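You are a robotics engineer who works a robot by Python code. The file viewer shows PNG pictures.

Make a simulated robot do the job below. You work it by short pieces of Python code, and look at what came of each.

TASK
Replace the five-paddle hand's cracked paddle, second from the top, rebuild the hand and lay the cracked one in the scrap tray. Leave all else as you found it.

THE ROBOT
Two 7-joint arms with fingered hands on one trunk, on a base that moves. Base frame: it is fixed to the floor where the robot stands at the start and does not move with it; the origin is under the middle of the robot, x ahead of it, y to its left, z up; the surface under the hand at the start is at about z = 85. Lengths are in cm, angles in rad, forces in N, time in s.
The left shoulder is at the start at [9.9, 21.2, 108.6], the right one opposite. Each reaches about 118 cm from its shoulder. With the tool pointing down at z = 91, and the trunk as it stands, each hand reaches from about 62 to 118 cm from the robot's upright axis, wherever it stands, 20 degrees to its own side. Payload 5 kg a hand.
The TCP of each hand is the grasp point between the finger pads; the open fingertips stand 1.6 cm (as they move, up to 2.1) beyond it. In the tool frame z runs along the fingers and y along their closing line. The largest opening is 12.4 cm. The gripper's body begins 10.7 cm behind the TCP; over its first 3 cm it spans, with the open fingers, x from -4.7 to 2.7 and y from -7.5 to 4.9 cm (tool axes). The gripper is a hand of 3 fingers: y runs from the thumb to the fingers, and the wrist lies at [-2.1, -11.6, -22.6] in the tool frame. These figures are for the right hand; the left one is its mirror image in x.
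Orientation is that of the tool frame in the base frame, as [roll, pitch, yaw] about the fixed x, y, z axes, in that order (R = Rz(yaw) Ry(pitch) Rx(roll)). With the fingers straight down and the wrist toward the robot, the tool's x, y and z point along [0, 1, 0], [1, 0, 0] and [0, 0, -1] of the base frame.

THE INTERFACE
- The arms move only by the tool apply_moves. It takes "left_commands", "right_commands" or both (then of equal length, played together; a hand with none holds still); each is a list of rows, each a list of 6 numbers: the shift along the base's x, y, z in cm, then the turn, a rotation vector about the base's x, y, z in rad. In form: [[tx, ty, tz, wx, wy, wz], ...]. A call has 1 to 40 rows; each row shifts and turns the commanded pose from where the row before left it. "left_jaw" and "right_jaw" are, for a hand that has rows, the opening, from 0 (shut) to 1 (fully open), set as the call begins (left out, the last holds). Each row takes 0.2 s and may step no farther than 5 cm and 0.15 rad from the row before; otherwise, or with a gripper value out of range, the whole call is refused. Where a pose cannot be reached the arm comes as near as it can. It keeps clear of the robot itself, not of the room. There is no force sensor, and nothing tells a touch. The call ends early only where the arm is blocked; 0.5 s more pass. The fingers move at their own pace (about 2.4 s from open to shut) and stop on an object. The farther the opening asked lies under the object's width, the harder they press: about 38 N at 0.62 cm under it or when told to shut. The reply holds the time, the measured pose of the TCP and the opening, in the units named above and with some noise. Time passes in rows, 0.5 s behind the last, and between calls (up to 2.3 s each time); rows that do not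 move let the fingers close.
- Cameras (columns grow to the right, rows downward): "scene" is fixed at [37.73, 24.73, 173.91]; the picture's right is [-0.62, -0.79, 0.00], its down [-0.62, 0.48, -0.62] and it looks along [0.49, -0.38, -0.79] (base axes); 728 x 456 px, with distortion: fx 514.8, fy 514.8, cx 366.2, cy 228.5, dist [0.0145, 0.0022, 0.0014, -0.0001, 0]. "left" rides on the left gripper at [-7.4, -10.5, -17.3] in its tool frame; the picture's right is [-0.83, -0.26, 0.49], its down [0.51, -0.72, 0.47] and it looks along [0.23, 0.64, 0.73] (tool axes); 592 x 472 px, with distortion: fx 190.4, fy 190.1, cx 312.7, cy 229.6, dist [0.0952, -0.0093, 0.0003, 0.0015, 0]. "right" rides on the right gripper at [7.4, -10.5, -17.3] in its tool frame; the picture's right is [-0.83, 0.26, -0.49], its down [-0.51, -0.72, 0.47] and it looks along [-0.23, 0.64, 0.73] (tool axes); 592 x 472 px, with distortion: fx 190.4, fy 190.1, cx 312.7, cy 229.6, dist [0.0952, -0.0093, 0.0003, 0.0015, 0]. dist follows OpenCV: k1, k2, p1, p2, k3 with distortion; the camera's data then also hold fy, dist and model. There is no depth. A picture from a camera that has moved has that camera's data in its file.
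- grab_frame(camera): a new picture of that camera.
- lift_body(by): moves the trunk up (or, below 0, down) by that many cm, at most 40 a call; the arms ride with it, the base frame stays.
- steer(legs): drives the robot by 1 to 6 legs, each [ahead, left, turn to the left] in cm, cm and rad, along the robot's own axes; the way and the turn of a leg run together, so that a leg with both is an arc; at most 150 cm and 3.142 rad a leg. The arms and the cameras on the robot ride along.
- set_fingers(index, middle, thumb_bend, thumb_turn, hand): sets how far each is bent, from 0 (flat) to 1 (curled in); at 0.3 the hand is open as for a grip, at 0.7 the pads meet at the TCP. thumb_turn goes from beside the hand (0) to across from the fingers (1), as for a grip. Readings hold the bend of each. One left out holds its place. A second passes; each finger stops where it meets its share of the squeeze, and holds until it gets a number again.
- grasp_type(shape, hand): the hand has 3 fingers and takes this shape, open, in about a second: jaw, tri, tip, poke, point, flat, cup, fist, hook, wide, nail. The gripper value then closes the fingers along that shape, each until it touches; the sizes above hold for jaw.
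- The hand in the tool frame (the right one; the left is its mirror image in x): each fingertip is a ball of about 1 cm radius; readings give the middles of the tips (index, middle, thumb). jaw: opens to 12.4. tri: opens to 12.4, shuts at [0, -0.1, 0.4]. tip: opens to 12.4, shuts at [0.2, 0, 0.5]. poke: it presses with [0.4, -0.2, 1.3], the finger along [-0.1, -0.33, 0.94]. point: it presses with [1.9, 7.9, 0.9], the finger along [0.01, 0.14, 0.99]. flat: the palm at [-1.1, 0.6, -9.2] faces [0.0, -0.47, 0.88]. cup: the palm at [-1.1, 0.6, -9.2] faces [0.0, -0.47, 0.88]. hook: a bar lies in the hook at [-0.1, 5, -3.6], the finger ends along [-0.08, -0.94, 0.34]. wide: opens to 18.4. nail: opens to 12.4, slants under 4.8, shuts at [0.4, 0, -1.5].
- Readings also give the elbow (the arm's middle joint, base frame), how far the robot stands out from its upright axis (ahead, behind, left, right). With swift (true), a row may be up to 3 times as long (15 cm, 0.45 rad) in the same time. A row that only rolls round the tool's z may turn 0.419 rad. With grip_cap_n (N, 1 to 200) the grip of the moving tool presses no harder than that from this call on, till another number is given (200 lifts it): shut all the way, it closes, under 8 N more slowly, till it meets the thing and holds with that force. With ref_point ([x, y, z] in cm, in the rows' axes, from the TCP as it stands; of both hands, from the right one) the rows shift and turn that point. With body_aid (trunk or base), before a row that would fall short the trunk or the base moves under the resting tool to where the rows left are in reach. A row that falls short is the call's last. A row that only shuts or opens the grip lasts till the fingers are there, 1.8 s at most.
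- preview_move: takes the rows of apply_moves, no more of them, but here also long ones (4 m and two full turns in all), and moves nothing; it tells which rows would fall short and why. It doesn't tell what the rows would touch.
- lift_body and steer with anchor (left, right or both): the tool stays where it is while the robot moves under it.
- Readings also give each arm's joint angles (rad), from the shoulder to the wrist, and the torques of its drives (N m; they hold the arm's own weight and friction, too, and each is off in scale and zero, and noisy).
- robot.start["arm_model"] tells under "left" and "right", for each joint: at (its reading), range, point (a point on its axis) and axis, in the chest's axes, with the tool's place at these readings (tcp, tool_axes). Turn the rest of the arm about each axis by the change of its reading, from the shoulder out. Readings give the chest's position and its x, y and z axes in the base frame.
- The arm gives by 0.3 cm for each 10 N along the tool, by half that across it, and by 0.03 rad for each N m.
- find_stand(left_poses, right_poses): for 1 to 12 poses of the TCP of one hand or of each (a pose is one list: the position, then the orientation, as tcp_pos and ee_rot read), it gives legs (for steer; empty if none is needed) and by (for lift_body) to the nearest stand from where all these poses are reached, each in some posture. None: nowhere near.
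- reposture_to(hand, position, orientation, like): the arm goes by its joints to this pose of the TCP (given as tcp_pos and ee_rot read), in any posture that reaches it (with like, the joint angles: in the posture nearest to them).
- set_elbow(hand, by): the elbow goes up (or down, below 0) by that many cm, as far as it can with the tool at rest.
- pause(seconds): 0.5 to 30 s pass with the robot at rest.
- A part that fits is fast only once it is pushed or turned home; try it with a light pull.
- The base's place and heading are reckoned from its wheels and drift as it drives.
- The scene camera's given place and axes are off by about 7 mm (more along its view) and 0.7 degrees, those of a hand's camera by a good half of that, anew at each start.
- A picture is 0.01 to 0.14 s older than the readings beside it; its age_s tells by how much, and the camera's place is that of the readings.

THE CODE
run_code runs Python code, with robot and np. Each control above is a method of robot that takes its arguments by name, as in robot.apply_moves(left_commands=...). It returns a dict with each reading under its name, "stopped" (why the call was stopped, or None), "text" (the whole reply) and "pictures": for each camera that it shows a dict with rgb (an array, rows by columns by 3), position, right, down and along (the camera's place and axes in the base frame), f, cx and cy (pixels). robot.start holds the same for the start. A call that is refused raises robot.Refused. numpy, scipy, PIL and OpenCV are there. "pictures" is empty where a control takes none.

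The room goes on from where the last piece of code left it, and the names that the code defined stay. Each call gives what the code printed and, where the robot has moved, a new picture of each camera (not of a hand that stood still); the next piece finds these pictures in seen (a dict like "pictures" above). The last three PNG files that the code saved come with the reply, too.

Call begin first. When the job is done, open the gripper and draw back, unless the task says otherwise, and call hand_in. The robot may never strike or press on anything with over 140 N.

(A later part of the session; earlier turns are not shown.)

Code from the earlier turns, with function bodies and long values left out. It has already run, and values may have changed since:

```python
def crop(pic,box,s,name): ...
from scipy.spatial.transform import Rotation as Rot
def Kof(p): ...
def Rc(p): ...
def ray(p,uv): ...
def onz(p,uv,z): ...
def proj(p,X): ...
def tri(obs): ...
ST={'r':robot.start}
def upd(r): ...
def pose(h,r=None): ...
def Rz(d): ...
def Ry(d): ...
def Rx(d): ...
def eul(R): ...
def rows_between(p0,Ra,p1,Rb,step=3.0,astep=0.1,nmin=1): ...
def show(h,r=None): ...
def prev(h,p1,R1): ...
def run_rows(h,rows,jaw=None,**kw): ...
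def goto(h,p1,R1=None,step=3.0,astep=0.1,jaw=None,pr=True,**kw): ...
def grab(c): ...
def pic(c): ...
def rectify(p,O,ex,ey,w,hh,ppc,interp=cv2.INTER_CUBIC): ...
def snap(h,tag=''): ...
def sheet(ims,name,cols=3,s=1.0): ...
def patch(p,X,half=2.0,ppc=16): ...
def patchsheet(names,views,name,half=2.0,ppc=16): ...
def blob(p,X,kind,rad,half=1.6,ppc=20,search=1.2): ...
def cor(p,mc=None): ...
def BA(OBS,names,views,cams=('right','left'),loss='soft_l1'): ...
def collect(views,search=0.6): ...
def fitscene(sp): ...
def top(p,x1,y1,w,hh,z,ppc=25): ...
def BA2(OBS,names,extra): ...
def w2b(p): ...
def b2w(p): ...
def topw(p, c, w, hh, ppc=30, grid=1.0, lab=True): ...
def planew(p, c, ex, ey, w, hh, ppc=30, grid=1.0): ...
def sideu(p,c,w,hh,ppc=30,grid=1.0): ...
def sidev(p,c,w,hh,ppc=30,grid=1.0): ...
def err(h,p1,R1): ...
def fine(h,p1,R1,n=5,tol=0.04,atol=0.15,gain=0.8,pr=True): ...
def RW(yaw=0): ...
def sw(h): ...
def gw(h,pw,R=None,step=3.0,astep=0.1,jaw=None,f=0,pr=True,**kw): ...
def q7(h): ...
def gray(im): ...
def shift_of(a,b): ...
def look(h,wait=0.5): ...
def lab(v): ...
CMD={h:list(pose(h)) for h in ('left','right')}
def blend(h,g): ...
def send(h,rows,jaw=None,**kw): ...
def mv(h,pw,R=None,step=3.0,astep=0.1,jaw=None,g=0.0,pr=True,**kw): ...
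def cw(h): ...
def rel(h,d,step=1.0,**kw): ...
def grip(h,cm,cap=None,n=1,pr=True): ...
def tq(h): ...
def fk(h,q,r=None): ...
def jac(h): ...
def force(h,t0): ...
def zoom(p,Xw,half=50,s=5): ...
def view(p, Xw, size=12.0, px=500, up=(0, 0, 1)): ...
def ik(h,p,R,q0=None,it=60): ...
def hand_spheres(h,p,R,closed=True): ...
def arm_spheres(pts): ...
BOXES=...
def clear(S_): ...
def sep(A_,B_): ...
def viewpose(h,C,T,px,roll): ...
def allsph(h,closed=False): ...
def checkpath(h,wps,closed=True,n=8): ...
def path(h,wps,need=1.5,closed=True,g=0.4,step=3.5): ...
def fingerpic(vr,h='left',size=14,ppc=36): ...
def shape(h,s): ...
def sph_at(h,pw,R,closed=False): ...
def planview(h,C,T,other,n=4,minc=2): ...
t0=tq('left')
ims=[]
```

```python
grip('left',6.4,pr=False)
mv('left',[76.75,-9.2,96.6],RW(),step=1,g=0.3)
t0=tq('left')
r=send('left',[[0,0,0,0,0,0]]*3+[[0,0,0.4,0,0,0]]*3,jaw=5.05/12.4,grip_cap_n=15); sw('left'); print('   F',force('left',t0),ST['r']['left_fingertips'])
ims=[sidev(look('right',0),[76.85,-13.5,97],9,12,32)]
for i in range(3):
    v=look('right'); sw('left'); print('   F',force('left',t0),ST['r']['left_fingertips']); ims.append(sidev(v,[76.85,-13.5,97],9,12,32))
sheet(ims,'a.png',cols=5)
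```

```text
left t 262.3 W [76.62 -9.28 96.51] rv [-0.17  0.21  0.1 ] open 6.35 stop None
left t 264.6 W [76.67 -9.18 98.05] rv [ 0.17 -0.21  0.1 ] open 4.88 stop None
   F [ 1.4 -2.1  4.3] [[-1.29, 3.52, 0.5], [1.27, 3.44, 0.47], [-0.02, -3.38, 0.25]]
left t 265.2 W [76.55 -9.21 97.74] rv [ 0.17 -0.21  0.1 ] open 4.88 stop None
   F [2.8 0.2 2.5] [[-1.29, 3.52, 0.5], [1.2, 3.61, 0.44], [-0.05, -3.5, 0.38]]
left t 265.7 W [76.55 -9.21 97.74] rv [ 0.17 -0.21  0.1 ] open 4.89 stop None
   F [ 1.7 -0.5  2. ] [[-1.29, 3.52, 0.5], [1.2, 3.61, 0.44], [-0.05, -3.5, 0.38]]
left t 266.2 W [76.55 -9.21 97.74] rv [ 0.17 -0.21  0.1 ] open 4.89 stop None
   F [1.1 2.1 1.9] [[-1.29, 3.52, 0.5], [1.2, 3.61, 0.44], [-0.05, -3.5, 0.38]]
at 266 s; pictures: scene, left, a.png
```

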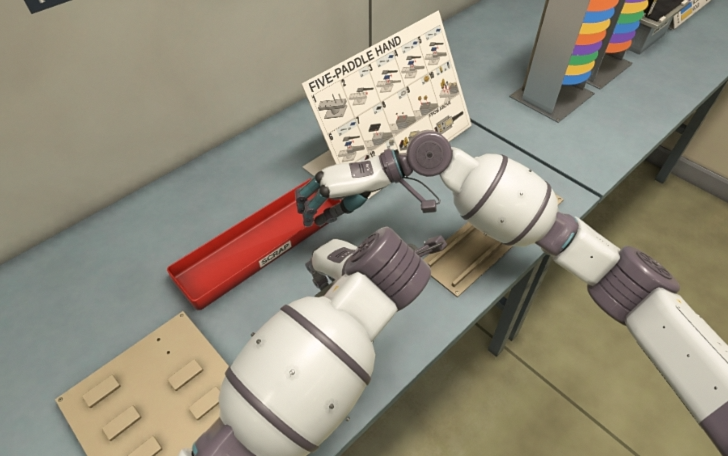

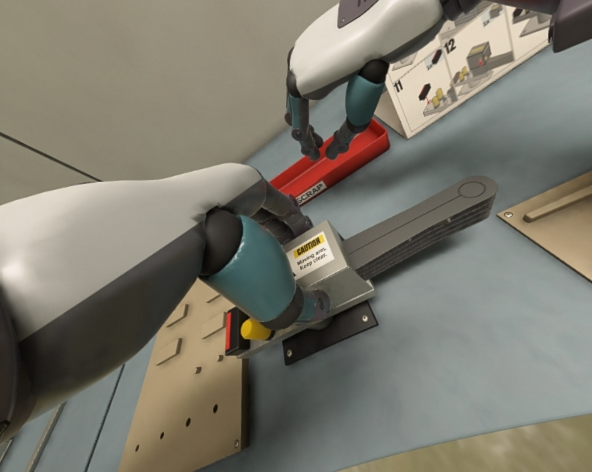

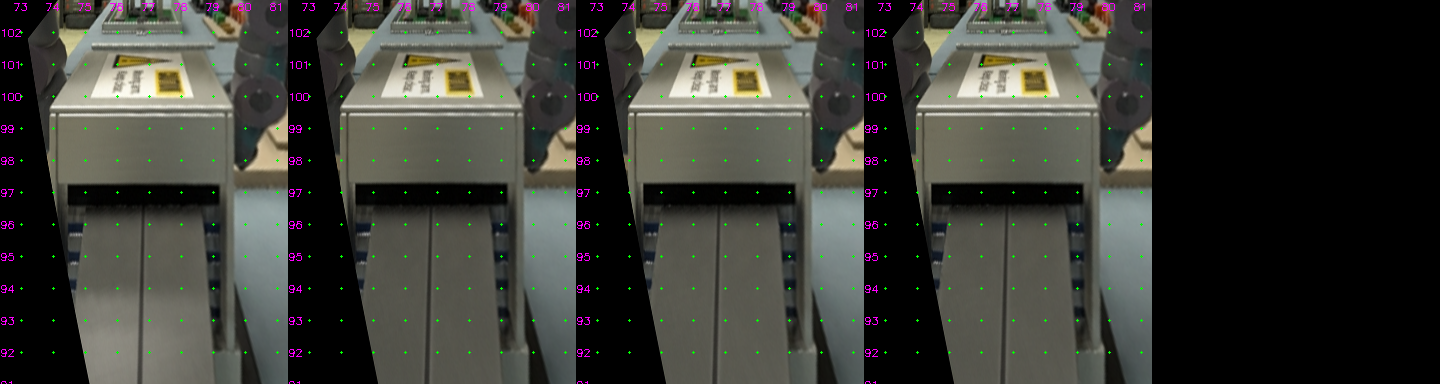

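```python
for z in (94.0,95.0,96.0,96.8,97.6,98.4,99.2):
    grip('left',6.8,pr=False)
    mv('left',[76.75,-9.2,z],RW(),step=1,g=0.3,pr=False)
    t0=tq('left')
    grip('left',0,cap=3,pr=False); o1=ST['r']['left_opening']; t1=ST['r']['time']; os_=[]
    for k in range(3):
        upd(robot.pause(seconds=0.6)); os_.append(ST['r']['left_opening'])
    T=np.array(ST['r']['left_fingertips']); p=b2w(pose('left')[0])
    print(z,'tcp',p.round(2),'open',o1,os_,'tip u',(p[0]+T[:,1]).round(2),'tip z',(p[2]-T[:,2]).round(2),force('left',t0))
grip('left',6.8,pr=False)
```

```text
94.0 tcp [76.79 -9.08 93.9 ] open 5.53 [5.52, 5.52, 5.52] tip u [80.46 80.44 72.88] tip z [93.39 93.4  93.55] [ 1.3 -0.8 -1. ]
95.0 tcp [76.68 -9.14 95.  ] open 5.55 [5.56, 5.56, 5.56] tip u [80.52 80.5  72.93] tip z [94.48 94.48 94.51] [ 3.5  0.2 -0.6]
96.0 tcp [77.01 -9.1  95.88] open 5.49 [5.51, 5.51, 5.51] tip u [80.63 80.69 73.19] tip z [95.32 95.38 95.42] [ 0.2  2.5 -1.4]
96.8 tcp [76.68 -9.19 96.7 ] open 5.59 [5.56, 5.56, 5.56] tip u [80.52 80.5  72.93] tip z [96.25 96.25 96.28] [ 3.3 -1.2  0.1]
97.6 tcp [76.68 -9.21 97.46] open 5.59 [5.45, 5.45, 5.45] tip u [80.52 80.51 72.8 ] tip z [96.95 97.01 97.1 ] [ 4.6 -0.3 -0.1]
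98.4 tcp [76.8  -9.07 98.5 ] open 5.55 [5.56, 5.56, 5.56] tip u [80.49 80.55 72.98] tip z [98.   98.03 98.2 ] [ 1.3 -1.  -1. ]
99.2 tcp [76.82 -9.28 99.19] open 5.52 [5.41, 5.41, 5.41] tip u [80.46 80.62 73.05] tip z [98.7  98.66 98.74] [ 1.7 -0.4  0.2]
at 306 s; pictures: scene, left
```

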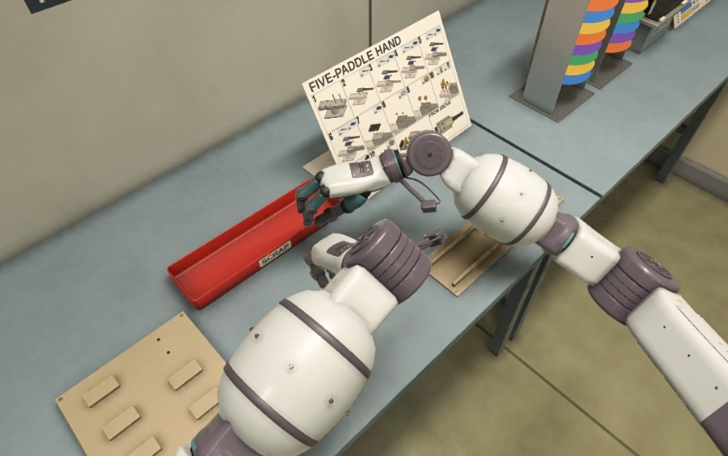

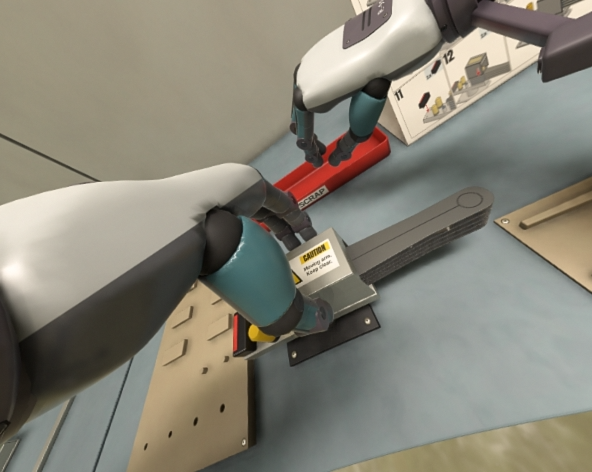

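```python
mv('left',[76.75,-9.2,95.5],RW(),step=1,g=0.3)
t0=tq('left')
def st(h,t0=None):
    T=np.array(ST['r'][h+'_fingertips']); p,R=pose(h); Tw=np.array([b2w(p+R@t) for t in T])
    print('  t',ST['r']['time'],'tcp',b2w(p).round(2),'open',ST['r'][h+'_opening'],'tips',Tw.round(2).tolist(),'' if t0 is None else force(h,t0))
for cap in (3,5,7,9,12):
    grip('left',0,cap=cap,pr=False); upd(robot.pause(seconds=0.8)); print(cap,end=''); st('left',t0)
    if ST['r']['left_opening']<5.2: break
```

```text
left t 307.4 W [76.91 -9.04 95.53] rv [-0.23  0.26 -0.47] open 6.61 stop None
3  t 309.1 tcp [76.78 -9.18 95.54] open 5.33 tips [[80.46, -10.41, 95.02], [80.46, -8.06, 94.97], [72.9, -9.1, 95.17]] [ 1.2 -1.4 -1.2]
5  t 310.4 tcp [76.79 -9.17 95.5 ] open 5.43 tips [[80.35, -10.38, 95.0], [80.42, -7.99, 94.93], [72.91, -9.09, 95.13]] [-0.  -0.9 -0.4]
7  t 311.7 tcp [76.8  -9.16 95.5 ] open 5.26 tips [[80.44, -10.49, 95.02], [80.43, -7.98, 94.94], [73.0, -9.12, 95.19]] [ 1.1  0.2 -1.5]
9  t 312.9 tcp [76.85 -9.19 95.47] open 5.31 tips [[80.48, -10.51, 94.98], [80.47, -8.0, 94.9], [73.05, -9.15, 95.17]] [ 0.2  1.7 -2.6]
12  t 314.5 tcp [76.84 -9.21 95.47] open 5.26 tips [[80.47, -10.54, 94.98], [80.44, -7.99, 94.93], [73.03, -9.16, 95.17]] [-0.  -1.3 -2.3]
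at 315 s; pictures: scene, left
```

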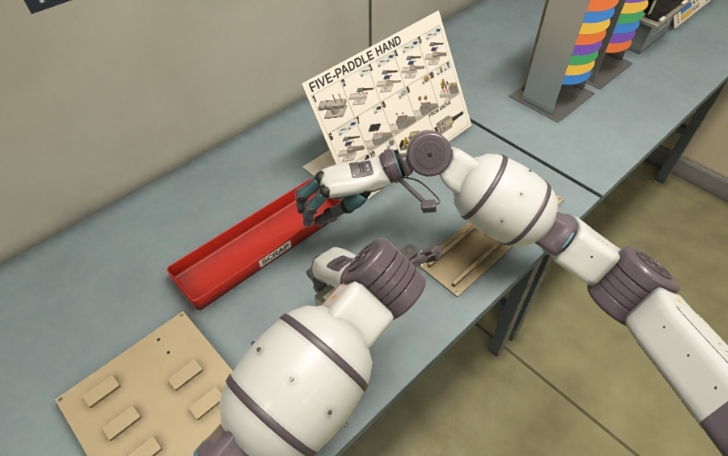

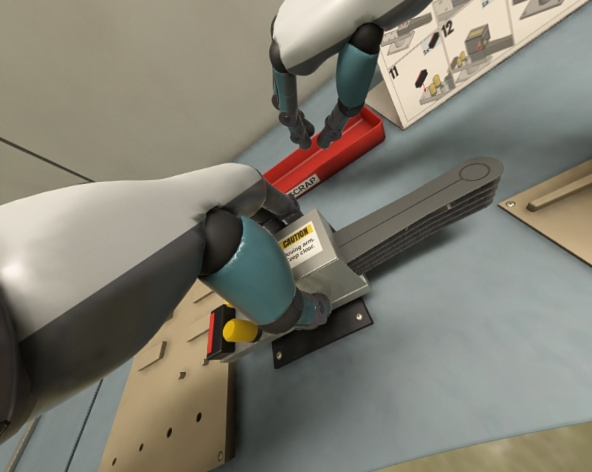

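```python
ims=[]
for i in range(5):
    rel('left',[0,0,0.25],pr=False); v=look('right'); st('left',t0); ims.append(sidev(v,[76.85,-13.5,97],9,12,32))
sheet(ims,'a.png',cols=5)
```

```text
t 315.6 tcp [76.85 -9.19 95.51] open 5.24 tips [[80.48, -10.52, 95.02], [80.45, -7.97, 94.97], [73.05, -9.14, 95.21]] [-1.  -2.5 -6.6]
  t 316.7 tcp [76.83 -9.16 96.13] open 5.24 tips [[80.47, -10.48, 95.65], [80.34, -7.87, 95.72], [73.03, -9.12, 95.82]] [ 1.8 -1.9 -1.9]
  t 317.8 tcp [76.84 -9.12 96.46] open 5.23 tips [[80.48, -10.44, 95.97], [80.46, -7.81, 95.9], [73.04, -9.08, 96.16]] [-0.5 -0.2 -2.1]
  t 319.0 tcp [76.79 -9.17 96.53] open 5.2 tips [[80.43, -10.49, 96.04], [80.41, -7.86, 95.97], [73.05, -8.99, 96.26]] [ 1.1 -1.5 -2.2]
  t 320.0 tcp [76.8  -9.2  96.87] open 5.2 tips [[80.43, -10.52, 96.38], [80.41, -7.89, 96.31], [73.06, -9.02, 96.6]] [-2.1  0.7 -1.8]
at 320 s; pictures: scene, left, a.png
```

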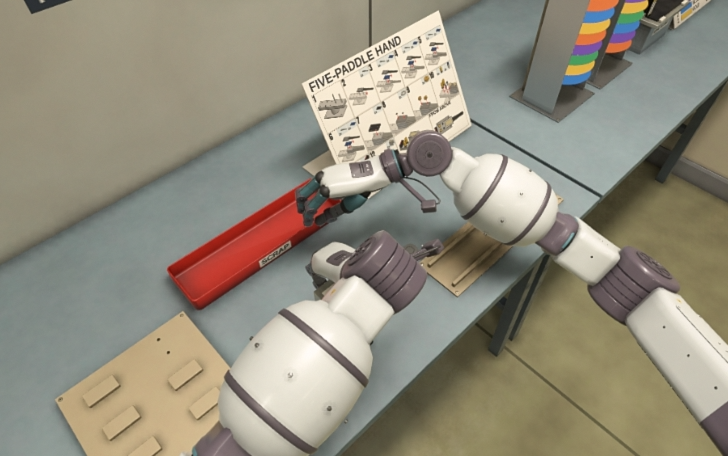

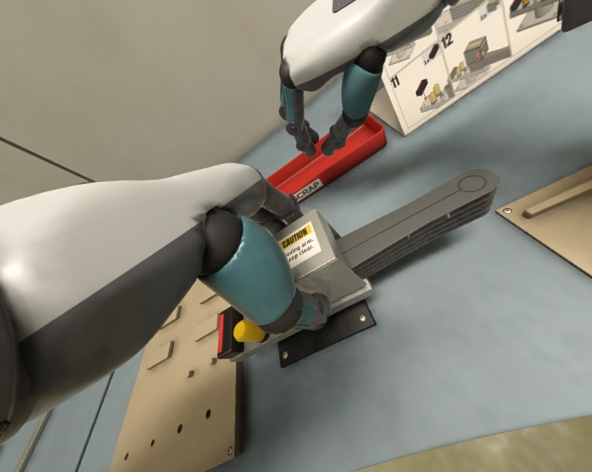

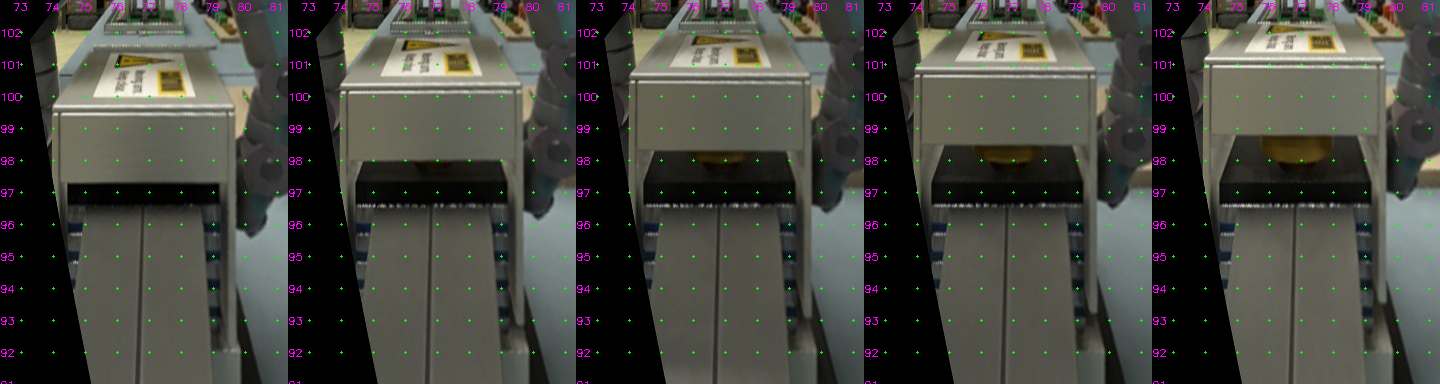

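```python
send('left',[[0,0,0,0,0,0]],grip_cap_n=6); st('left',t0)
ims=[]
for i in range(5):
    rel('left',[0,0,1.6],step=0.5,pr=False); v=look('right'); st('left',t0); ims.append(sidev(v,[76.85,-13.5,99],9,16,32))
    if ST['r']['left_opening']<5.05: break
sheet(ims,'a.png',cols=5)
```

```text
t 320.7 tcp [76.8  -9.2  96.87] open 5.15 tips [[80.43, -10.52, 96.38], [80.41, -8.06, 96.37], [73.03, -9.13, 96.6]] [-1.6 -0.1 -1.3]
  t 323.1 tcp [76.83 -9.26 98.31] open 5.26 tips [[80.42, -10.47, 97.82], [80.45, -8.12, 97.81], [72.86, -9.17, 98.08]] [-2.4  1.4 -1.4]
  t 324.9 tcp [76.91 -9.1  99.97] open 5.07 tips [[80.37, -10.24, 99.61], [80.31, -7.84, 99.46], [73.19, -9.0, 99.62]] [-0.5  0.7 -1. ]
  t 326.5 tcp [ 76.88  -9.16 101.62] open 5.07 tips [[80.34, -10.3, 101.26], [80.29, -7.9, 101.11], [73.16, -9.06, 101.27]] [-3.7  1.1 -0.5]
  t 328.2 tcp [ 76.78  -9.18 103.18] open 5.07 tips [[80.24, -10.32, 102.82], [80.19, -7.92, 102.67], [73.07, -9.14, 102.75]] [-2.6 -0.2 -2. ]
  t 329.8 tcp [ 76.73  -9.24 104.82] open 4.99 tips [[80.11, -10.43, 104.37], [80.14, -7.98, 104.31], [72.92, -9.15, 104.45]] [-4.   1.1 -1.6]
at 330 s; pictures: scene, left, a.png
```

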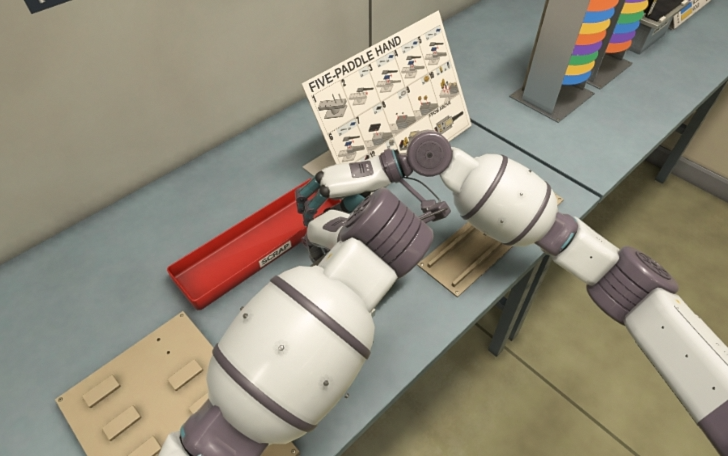

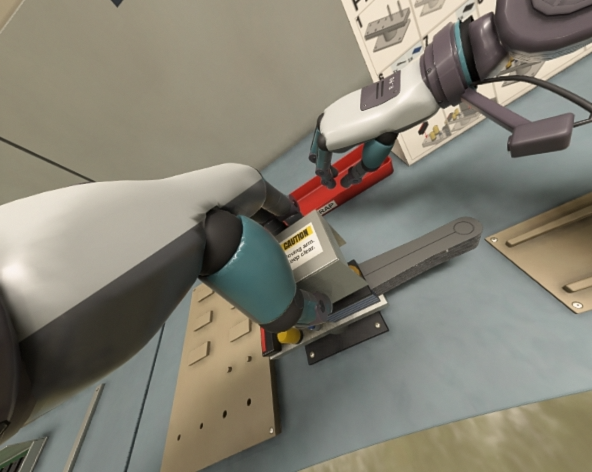

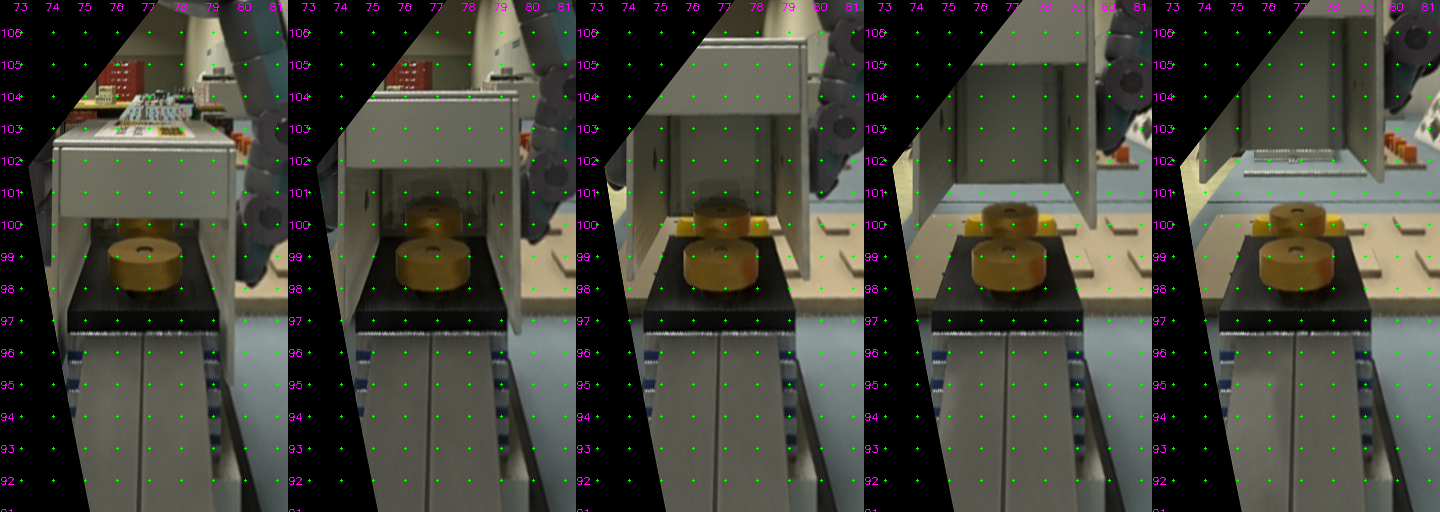

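```python
send('left',[[0,0,0,0,0,0]],grip_cap_n=4)
c=cw('left')
rows=rows_between(w2b(c),RW(),w2b([76.75,14,104.5]),RW(),3.5)+rows_between(w2b([76.75,14,104.5]),RW(),w2b([76.75,31,96]),RW(),3.0)+rows_between(w2b([76.75,31,96]),RW(),w2b([76.75,31,90.8]),RW(),1.5)
send('left',rows); st('left'); t0=tq('left')
for i in range(4):
    rel('left',[0,0,-0.25],pr=False); st('left',t0)
    if force('left',t0)[2]>5: break
```

```text
t 334.5 tcp [76.69 31.17 91.09] open 5.17 tips [[80.22, 29.85, 90.6], [80.28, 32.36, 90.58], [72.74, 31.27, 90.7]] 
  t 335.0 tcp [76.9  30.98 91.05] open 5.13 tips [[80.42, 29.66, 90.56], [80.48, 32.17, 90.54], [72.95, 31.08, 90.66]] [-2.3  0.3  1.2]
  t 335.7 tcp [76.82 31.11 90.69] open 5.19 tips [[80.34, 29.8, 90.2], [80.41, 32.31, 90.18], [72.87, 31.22, 90.3]] [0.6 0.4 1.4]
  t 336.2 tcp [76.77 31.09 90.65] open 5.29 tips [[80.29, 29.78, 90.18], [80.36, 32.28, 90.16], [72.82, 31.19, 90.24]] [-0.8  0.9  3.1]
  t 336.7 tcp [76.72 31.03 90.3 ] open 5.29 tips [[80.25, 29.72, 89.83], [80.35, 32.22, 89.78], [72.85, 31.03, 89.91]] [0.4 0.7 2.5]
at 337 s; pictures: scene, left
```

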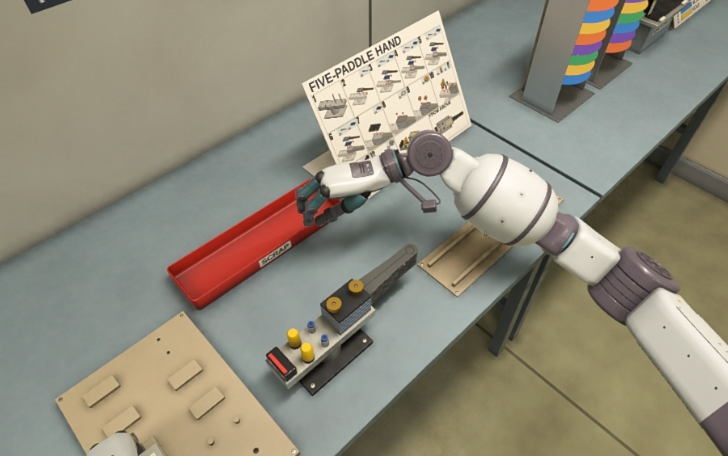

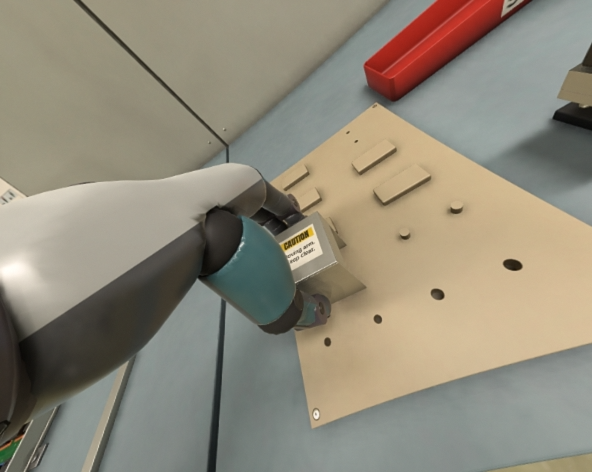

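```python
for i in range(3):
    rel('left',[0,0,-0.2],pr=False); upd(robot.pause(seconds=0.5)); print(cw('left'),end=''); st('left',t0)
    if force('left',t0)[2]>4.5: break
v=look('left')
sheet([sideu(v,[73.9,31,90],14,10,36)],'a.png',cols=1)
```

```text
[76.75 31.   89.6 ]  t 337.8 tcp [76.74 31.05 90.07] open 5.34 tips [[80.27, 29.74, 89.6], [80.37, 32.24, 89.55], [72.87, 31.04, 89.68]] [2.3 1.5 1.4]
[76.75 31.   89.4 ]  t 338.7 tcp [76.71 30.97 89.91] open 5.34 tips [[80.23, 29.66, 89.44], [80.34, 32.16, 89.4], [72.84, 30.97, 89.51]] [-2.1  1.6  2.6]
[76.75 31.   89.2 ]  t 339.7 tcp [76.91 30.99 89.55] open 5.32 tips [[80.43, 29.68, 89.07], [80.54, 32.18, 89.03], [73.04, 30.99, 89.16]] [-0.9 -0.1  1.4]
at 340 s; pictures: scene, left, a.png
```

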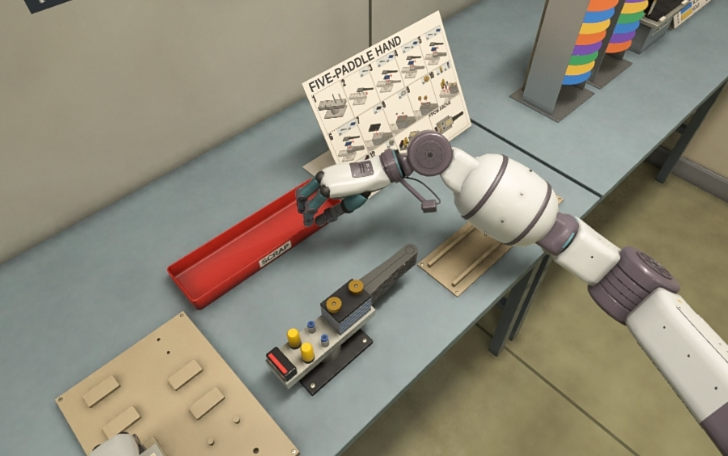

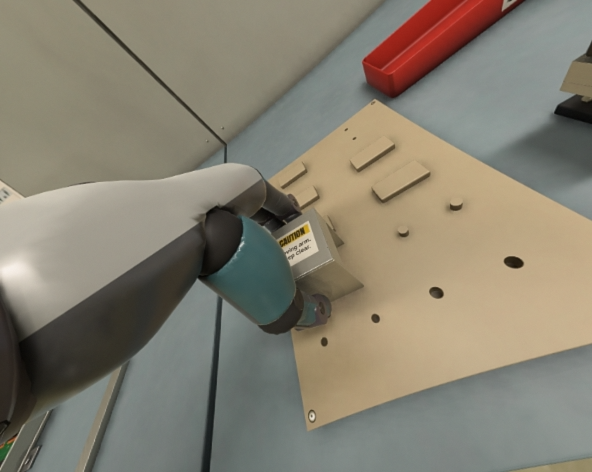

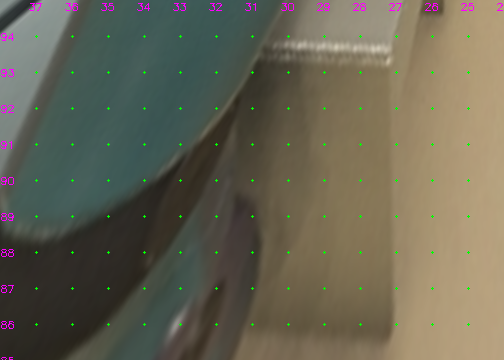

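```python
grip('left',7.5); upd(robot.pause(seconds=0.5)); blend('left',0.7)
mv('left',[76.85,31,99],RW(),step=2,g=0.5)
VCOV=look('left')
mv('left',[76,10,106],RW(),g=0.3)
shape('left','tip')
mv('left',[76,2,104.5],RW(15),g=0.3); va=look('left')
mv('left',[80,0,104.5],RW(35),g=0.3); vb=look('left')
vr=look('right'); vs=look('scene',0)
sheet([topw(v,[76.8,-9.2,99.0],12,8,42) for v in (va,vb,vs)]+[sidev(vr,[76.8,-11.75,97.5],12,8,42),sideu(va,[74.4,-9.2,95.5],12,8,42),topw(VCOV,[76.8,31,94],12,8,42)],'a.png')
```

```text
left t 341.6 W [76.78 30.94 89.15] rv [-0.17  0.03 -0.42] open 7.39 stop None
   tips [[-1.18, 4.71, 0.46], [1.23, 4.74, 0.48], [0.02, -4.91, 0.44]] bend [0.46, 0.46, 0.46, 1.0]
left t 344.1 W [76.8  31.03 99.07] rv [-0.17  0.09  0.1 ] open 7.45 stop None
left t 347.2 W [ 76.03   9.87 106.19] rv [0.06 0.03 0.1 ] open 7.46 stop None
left t 350.3 W [ 75.92   2.12 104.66] rv [-0.01  0.09 15.05] open 11.51 stop None
left t 353.8 W [ 79.99   0.06 104.62] rv [-0.16  0.11 34.99] open 11.51 stop None
at 357 s; pictures: scene, left, a.png
```

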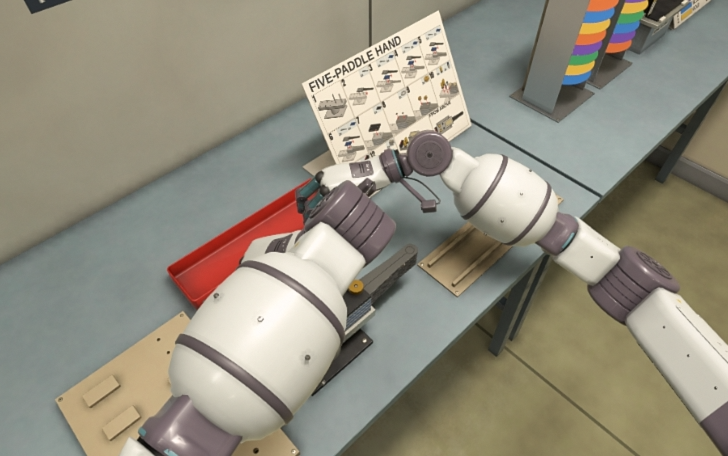

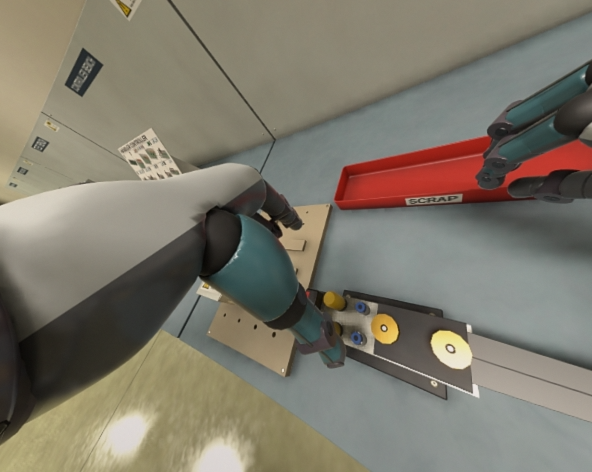

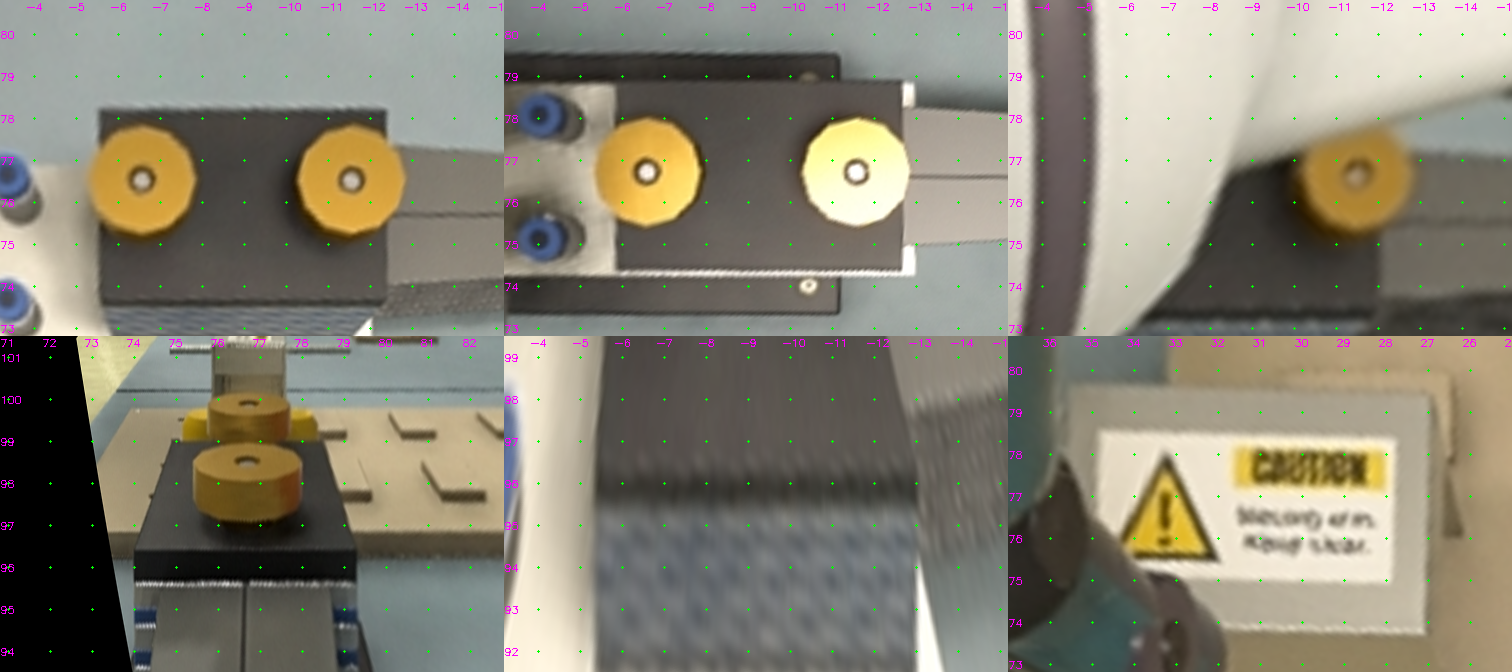

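```python
def top_uv(v,c,w,hh,ppc,x,y):
    return proj(v,w2b([c[0]+hh/2-y/ppc,c[1]+w/2-x/ppc,c[2]]))[0]
def sidev_uv(v,c,w,hh,ppc,x,y):
    return proj(v,w2b([c[0]-w/2+x/ppc,c[1],c[2]+hh/2-y/ppc]))[0]
def triw(obs):
    X,res=tri(obs); return b2w(X),res
c=[76.8,-9.2,99.0]; c2=[76.8,-11.75,97.5]
NA,r1=triw([(va,top_uv(va,c,12,8,42,142,180)),(vb,top_uv(vb,c,12,8,42,647-504,172)),(vr,sidev_uv(vr,c2,12,8,42,249,403-336))])
NB,r2=triw([(va,top_uv(va,c,12,8,42,351,180)),(vb,top_uv(vb,c,12,8,42,856-504,172)),(vr,sidev_uv(vr,c2,12,8,42,247,461-336))])
print(NA,r1,NB,r2)
sheet([sidev(vr,[76.8,-12.95,95.5],8,9,80,grid=0.5),topw(vb,[76.8,-9.2,96.9],9,8,80,grid=0.5)],'a.png',cols=2)
```

```text
[76.707 -6.533 98.52 ] [0.03, 0.04, 0.01] [ 76.704 -11.621  98.489] [0.03, 0.04, 0.03]
at 357 s; pictures: a.png
```

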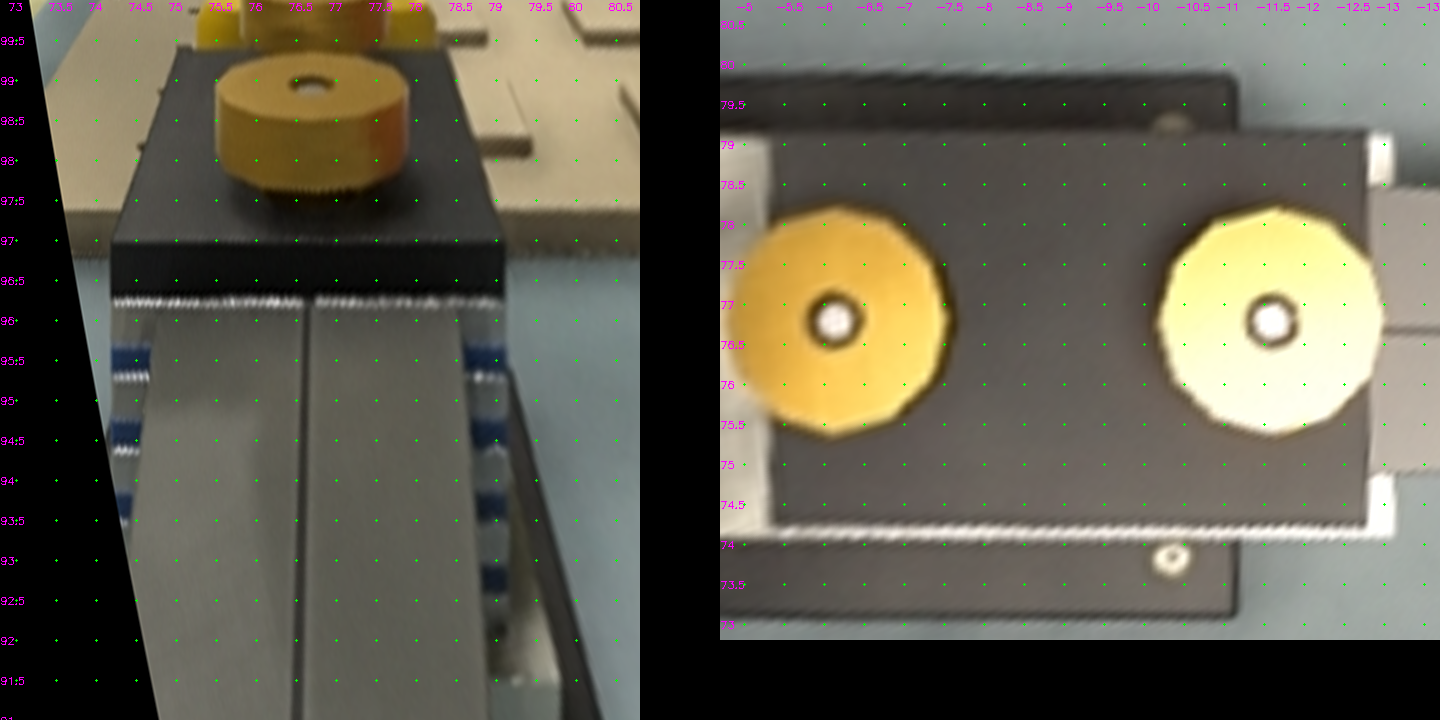

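```python
SA=np.array([76.70,-6.53]); SB=np.array([76.70,-11.62])
BOXES[1]=([73.8,-13.7,85],[80,8,97.0])
shape('left','tri'); grip('left',3.6)
mv('left',[76.7,-11.62,103],RW(0),g=0.3)
for S_ in (SA,SB):
  for yaw in (-170,-150,-120,-90,-45,0,30,60,90):
    p=w2b([*S_,98.7]); R=RW(yaw); q=q7('left')
    for y in np.linspace(0,yaw,8):
        q2,pts=ik('left',p,RW(y),q); q=q if q2 is None else q2
    A_=hand_spheres('left',p,R)[4:]+(arm_spheres(pts) if q2 is not None else [])
    print(yaw,None if q2 is None else q.round(2),'room %.1f other %.1f'%(clear(A_),sep(A_,allsph('right',True))))
print(robot.preview_move(left_commands=[[0,0,0,0,0,-0.1]]*27+[[0,0,0,0,0,0.3]]*13)['text'])
```

```text
left t 362.2 W [ 79.99   0.06 104.61] rv [-0.07  0.02 34.99] open 3.7 stop None
   tips [[-1.18, 2.76, 0.5], [1.2, 2.67, 0.52], [0.03, -3.04, 0.35]] bend [0.58, 0.59, 0.58, 1.0]
left t 364.6 W [ 76.87 -11.69 102.87] rv [ 0.23 -0.09 -0.07] open 3.64 stop None
-170 None room 6.5 other 9.5
-150 [ 2.23  0.37 -1.32  1.19  2.17 -1.85 -1.52] room 6.5 other 10.8
-120 [ 2.23  0.51 -1.32  1.38  2.11 -1.52 -1.06] room 6.5 other 11.8
-90 [ 2.26  0.63 -1.38  1.59  1.93 -1.23 -0.52] room 6.5 other 11.8
-45 [ 2.37  0.69 -1.51  1.83  1.43 -1.13  0.52] room 6.5 other 10.7
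0 [ 2.45  0.57 -1.59  1.89  1.16 -1.51  1.42] room 6.5 other 11.3
30 [ 2.47  0.44 -1.62  1.8   1.21 -1.82  1.89] room 6.5 other 11.4
60 [ 2.59  0.31 -1.8   1.63  1.49 -1.93  2.35] room 6.5 other 8.9
90 [ 2.7   0.17 -2.02  1.42  1.87 -1.93  2.73] room 6.5 other 6.2
-170 None room 6.5 other 6.7
-150 [ 2.23  0.27 -1.31  1.12  2.15 -1.84 -1.5 ] room 6.5 other 7.7
-120 [ 2.22  0.42 -1.31  1.33  2.08 -1.51 -1.03] room 6.5 other 8.7
-90 [ 2.26  0.54 -1.37  1.55  1.9  -1.21 -0.47] room 6.5 other 8.2
-45 [ 2.37  0.59 -1.51  1.79  1.4  -1.14  0.58] room 6.5 other 7.3
0 [ 2.45  0.47 -1.59  1.82  1.16 -1.53  1.46] room 6.5 other 8.3
30 [ 2.47  0.34 -1.62  1.72  1.22 -1.83  1.92] room 6.5 other 8.9
60 [ 2.58  0.2  -1.8   1.54  1.51 -1.93  2.36] room 6.5 other 4.8
90 [ 2.7   0.06 -2.03  1.32  1.91 -1.93  2.72] room 6.5 other 4.3
every row is in reach
left fingertips at the last pose, as now bent (base frame): [[79.4, -1.5, 102.5], [77.1, -1.0, 102.5], [76.7, -6.7, 102.6]]
at 365 s; pictures: scene, left
```

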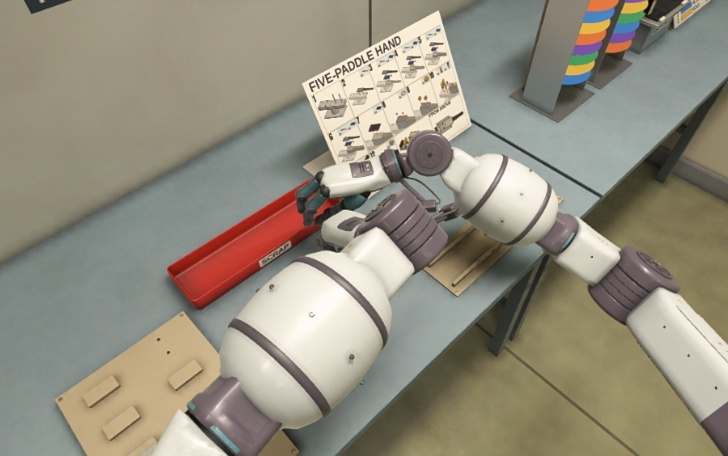

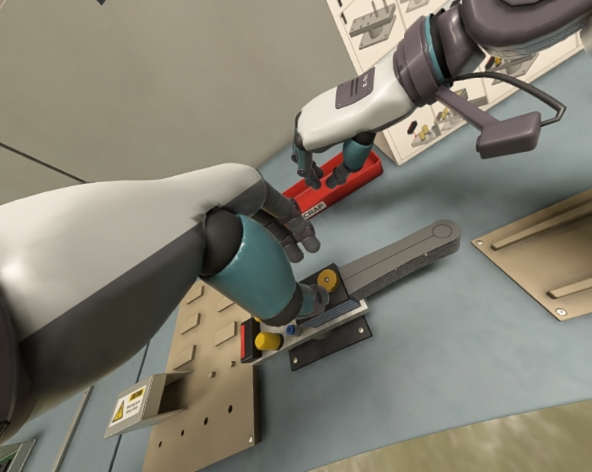

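```python
def spin(h,S_,z,y1,dz=0,rate=0.07,off=(0,0)):
    # turn about the vertical through the TCP to yaw y1 (deg), from the commanded pose
    p0,Ra=CMD[h]; y0=YAW[h]; n=max(1,int(np.ceil(abs(np.radians(y1-y0))/rate)))
    rows=[];pp,Rp=p0,Ra
    for k in range(1,n+1):
        t=k/n; R=RW(y0+(y1-y0)*t); p=p0+(w2b([S_[0],S_[1],z+dz])-p0)*t
        rows.append(list(map(float,np.r_[p-pp,Rot.from_matrix(R@Rp.T).as_rotvec()]))); pp,Rp=p,R
    r=send(h,rows); YAW[h]=y1; return r
YAW={'left':0.,'right':0.}
spin('left',SB,101.5,-40,rate=0.12); upd(robot.pause(seconds=0.5)); blend('left',0.4); sw('left')
mv('left',[*SB,100],RW(-40),step=1,g=0.4)
mv('left',[*SB,98.7],RW(-40),step=0.7,g=0.3)
t0=tq('left')
def nutpics(S_,own=True):
    vr=look('right'); o=[sidev(vr,[76.7,S_[1],98.5],8,6,60,grid=0.5)]
    if own:
        vl=look('left',0); o.append(topw(vl,[*S_,98.5],6,6,60,grid=0))
    return o
ims=nutpics(SB)
grip('left',0,cap=4); upd(robot.pause(seconds=0.5)); st('left',t0)
ims+=nutpics(SB)
sheet(ims,'a.png',cols=2)
```

```text
left t 366.6 W [ 76.83 -11.48 101.52] rv [  0.13  -0.15 -40.18] open 3.64 stop None
left t 368.0 W [ 76.68 -11.64 100.03] rv [  0.26  -0.13 -40.07] open 3.64 stop None
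left t 369.2 W [ 76.61 -11.45  98.78] rv [  0.26  -0.13 -40.07] open 3.64 stop None
left t 371.1 W [ 76.66 -11.48  98.79] rv [  0.22  -0.24 -40.07] open 1.75 stop None
   tips [[-1.29, 1.84, 0.55], [1.17, 1.91, 0.48], [0.07, -1.99, 0.35]] bend [0.64, 0.64, 0.64, 1.0]
  t 371.6 tcp [ 76.65 -11.49  98.78] open 1.77 tips [[77.22, -13.52, 98.29], [78.86, -11.82, 98.31], [75.17, -10.15, 98.43]] [ 0.9 -0.6  1. ]
at 372 s; pictures: scene, left, a.png
```

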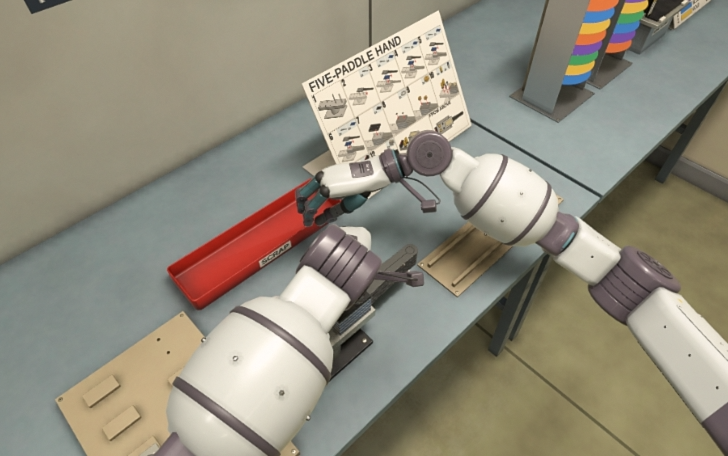

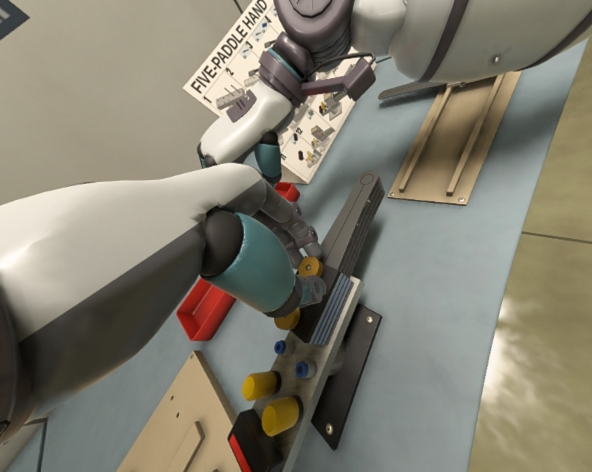

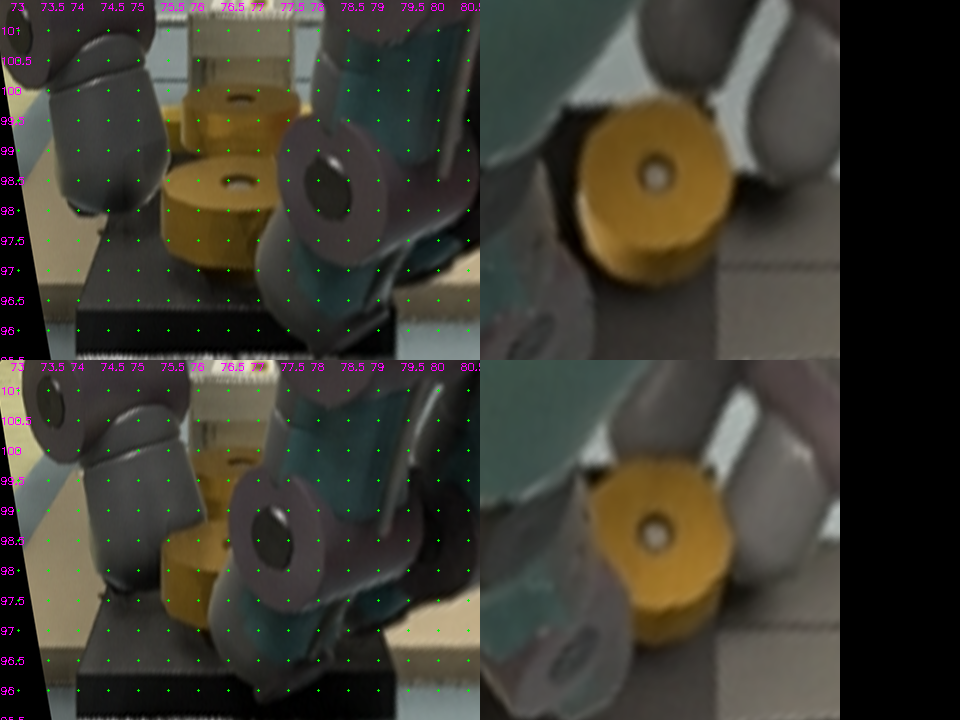

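```python
for cap in (6.5,9):
    grip('left',0,cap=cap,pr=False); upd(robot.pause(seconds=0.5)); st('left',t0)
ims=[]
for y in (-32.5,-25,-10,5):
    spin('left',SB,98.7,y,rate=0.05); upd(robot.pause(seconds=0.5)); st('left',t0); sw('left'); print('     dtq',tq('left')-t0)
    vl=look('left',0); ims.append(topw(vl,[*SB,98.5],5,5,70,grid=0))
grip('left',3.4,pr=False)
rel('left',[0,0,3.5]); 
vr2=look('right')
ims+= [sidev(v,[76.7,SB[1],98.2],4,4,87,grid=0.5) for v in (vr,vr2)]
sheet(ims,'a.png',cols=4)
```

```text
t 373.1 tcp [ 76.8  -11.61  98.59] open 1.7 tips [[77.36, -13.64, 98.1], [78.9, -11.82, 98.07], [75.2, -10.4, 98.28]] [-0.1 -1.1  2.2]
  t 374.0 tcp [ 76.79 -11.59  98.58] open 1.68 tips [[77.36, -13.62, 98.09], [78.89, -11.79, 98.06], [75.22, -10.42, 98.28]] [-1.5 -0.2  2.4]
  t 375.6 tcp [ 76.58 -11.56  98.8 ] open 1.52 tips [[77.17, -13.4, 98.42], [78.63, -11.29, 98.55], [75.07, -10.79, 98.53]] [-3.8  4.   4.8]
left t 375.6 W [ 76.58 -11.56  98.8 ] rv [ -0.42   0.02 -32.39] open 1.52 stop None
     dtq [-4.23 -1.32 -0.25 -1.05 -0.12 -0.11 -0.16]
  t 377.0 tcp [ 76.66 -11.64  98.86] open 1.31 tips [[77.33, -13.37, 98.41], [78.58, -11.06, 98.4], [75.24, -10.84, 98.59]] [-5.   2.6  5.1]
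left t 377.0 W [ 76.66 -11.64  98.86] rv [ -0.33   0.11 -25.05] open 1.31 stop None
     dtq [-3.37 -0.47 -1.81 -1.95 -0.07 -0.39 -0.19]
  t 379.1 tcp [ 76.6  -11.65  98.81] open 1.41 tips [[77.69, -13.15, 98.36], [78.23, -10.66, 98.45], [75.02, -11.43, 98.51]] [-3.9 -0.2  5.6]
left t 379.1 W [ 76.6  -11.65  98.81] rv [ -0.36  -0.12 -10.27] open 1.41 stop None
     dtq [-3.61  0.81 -2.79 -1.46 -0.48 -1.06 -0.1 ]
  t 381.1 tcp [ 76.62 -11.65  98.81] open 1.41 tips [[78.09, -12.75, 98.38], [78.06, -10.34, 98.41], [75.02, -11.91, 98.54]] [-4.5 -2.6  3.7]
left t 381.1 W [ 76.62 -11.65  98.81] rv [-0.23 -0.04  4.74] open 1.41 stop None
     dtq [-2.13  2.34 -2.53 -2.31 -0.64 -1.49 -0.07]
left t 383.8 W [ 76.57 -11.55 102.15] rv [-0.17 -0.04  5.03] open 3.48 stop None
at 384 s; pictures: scene, left, a.png
```

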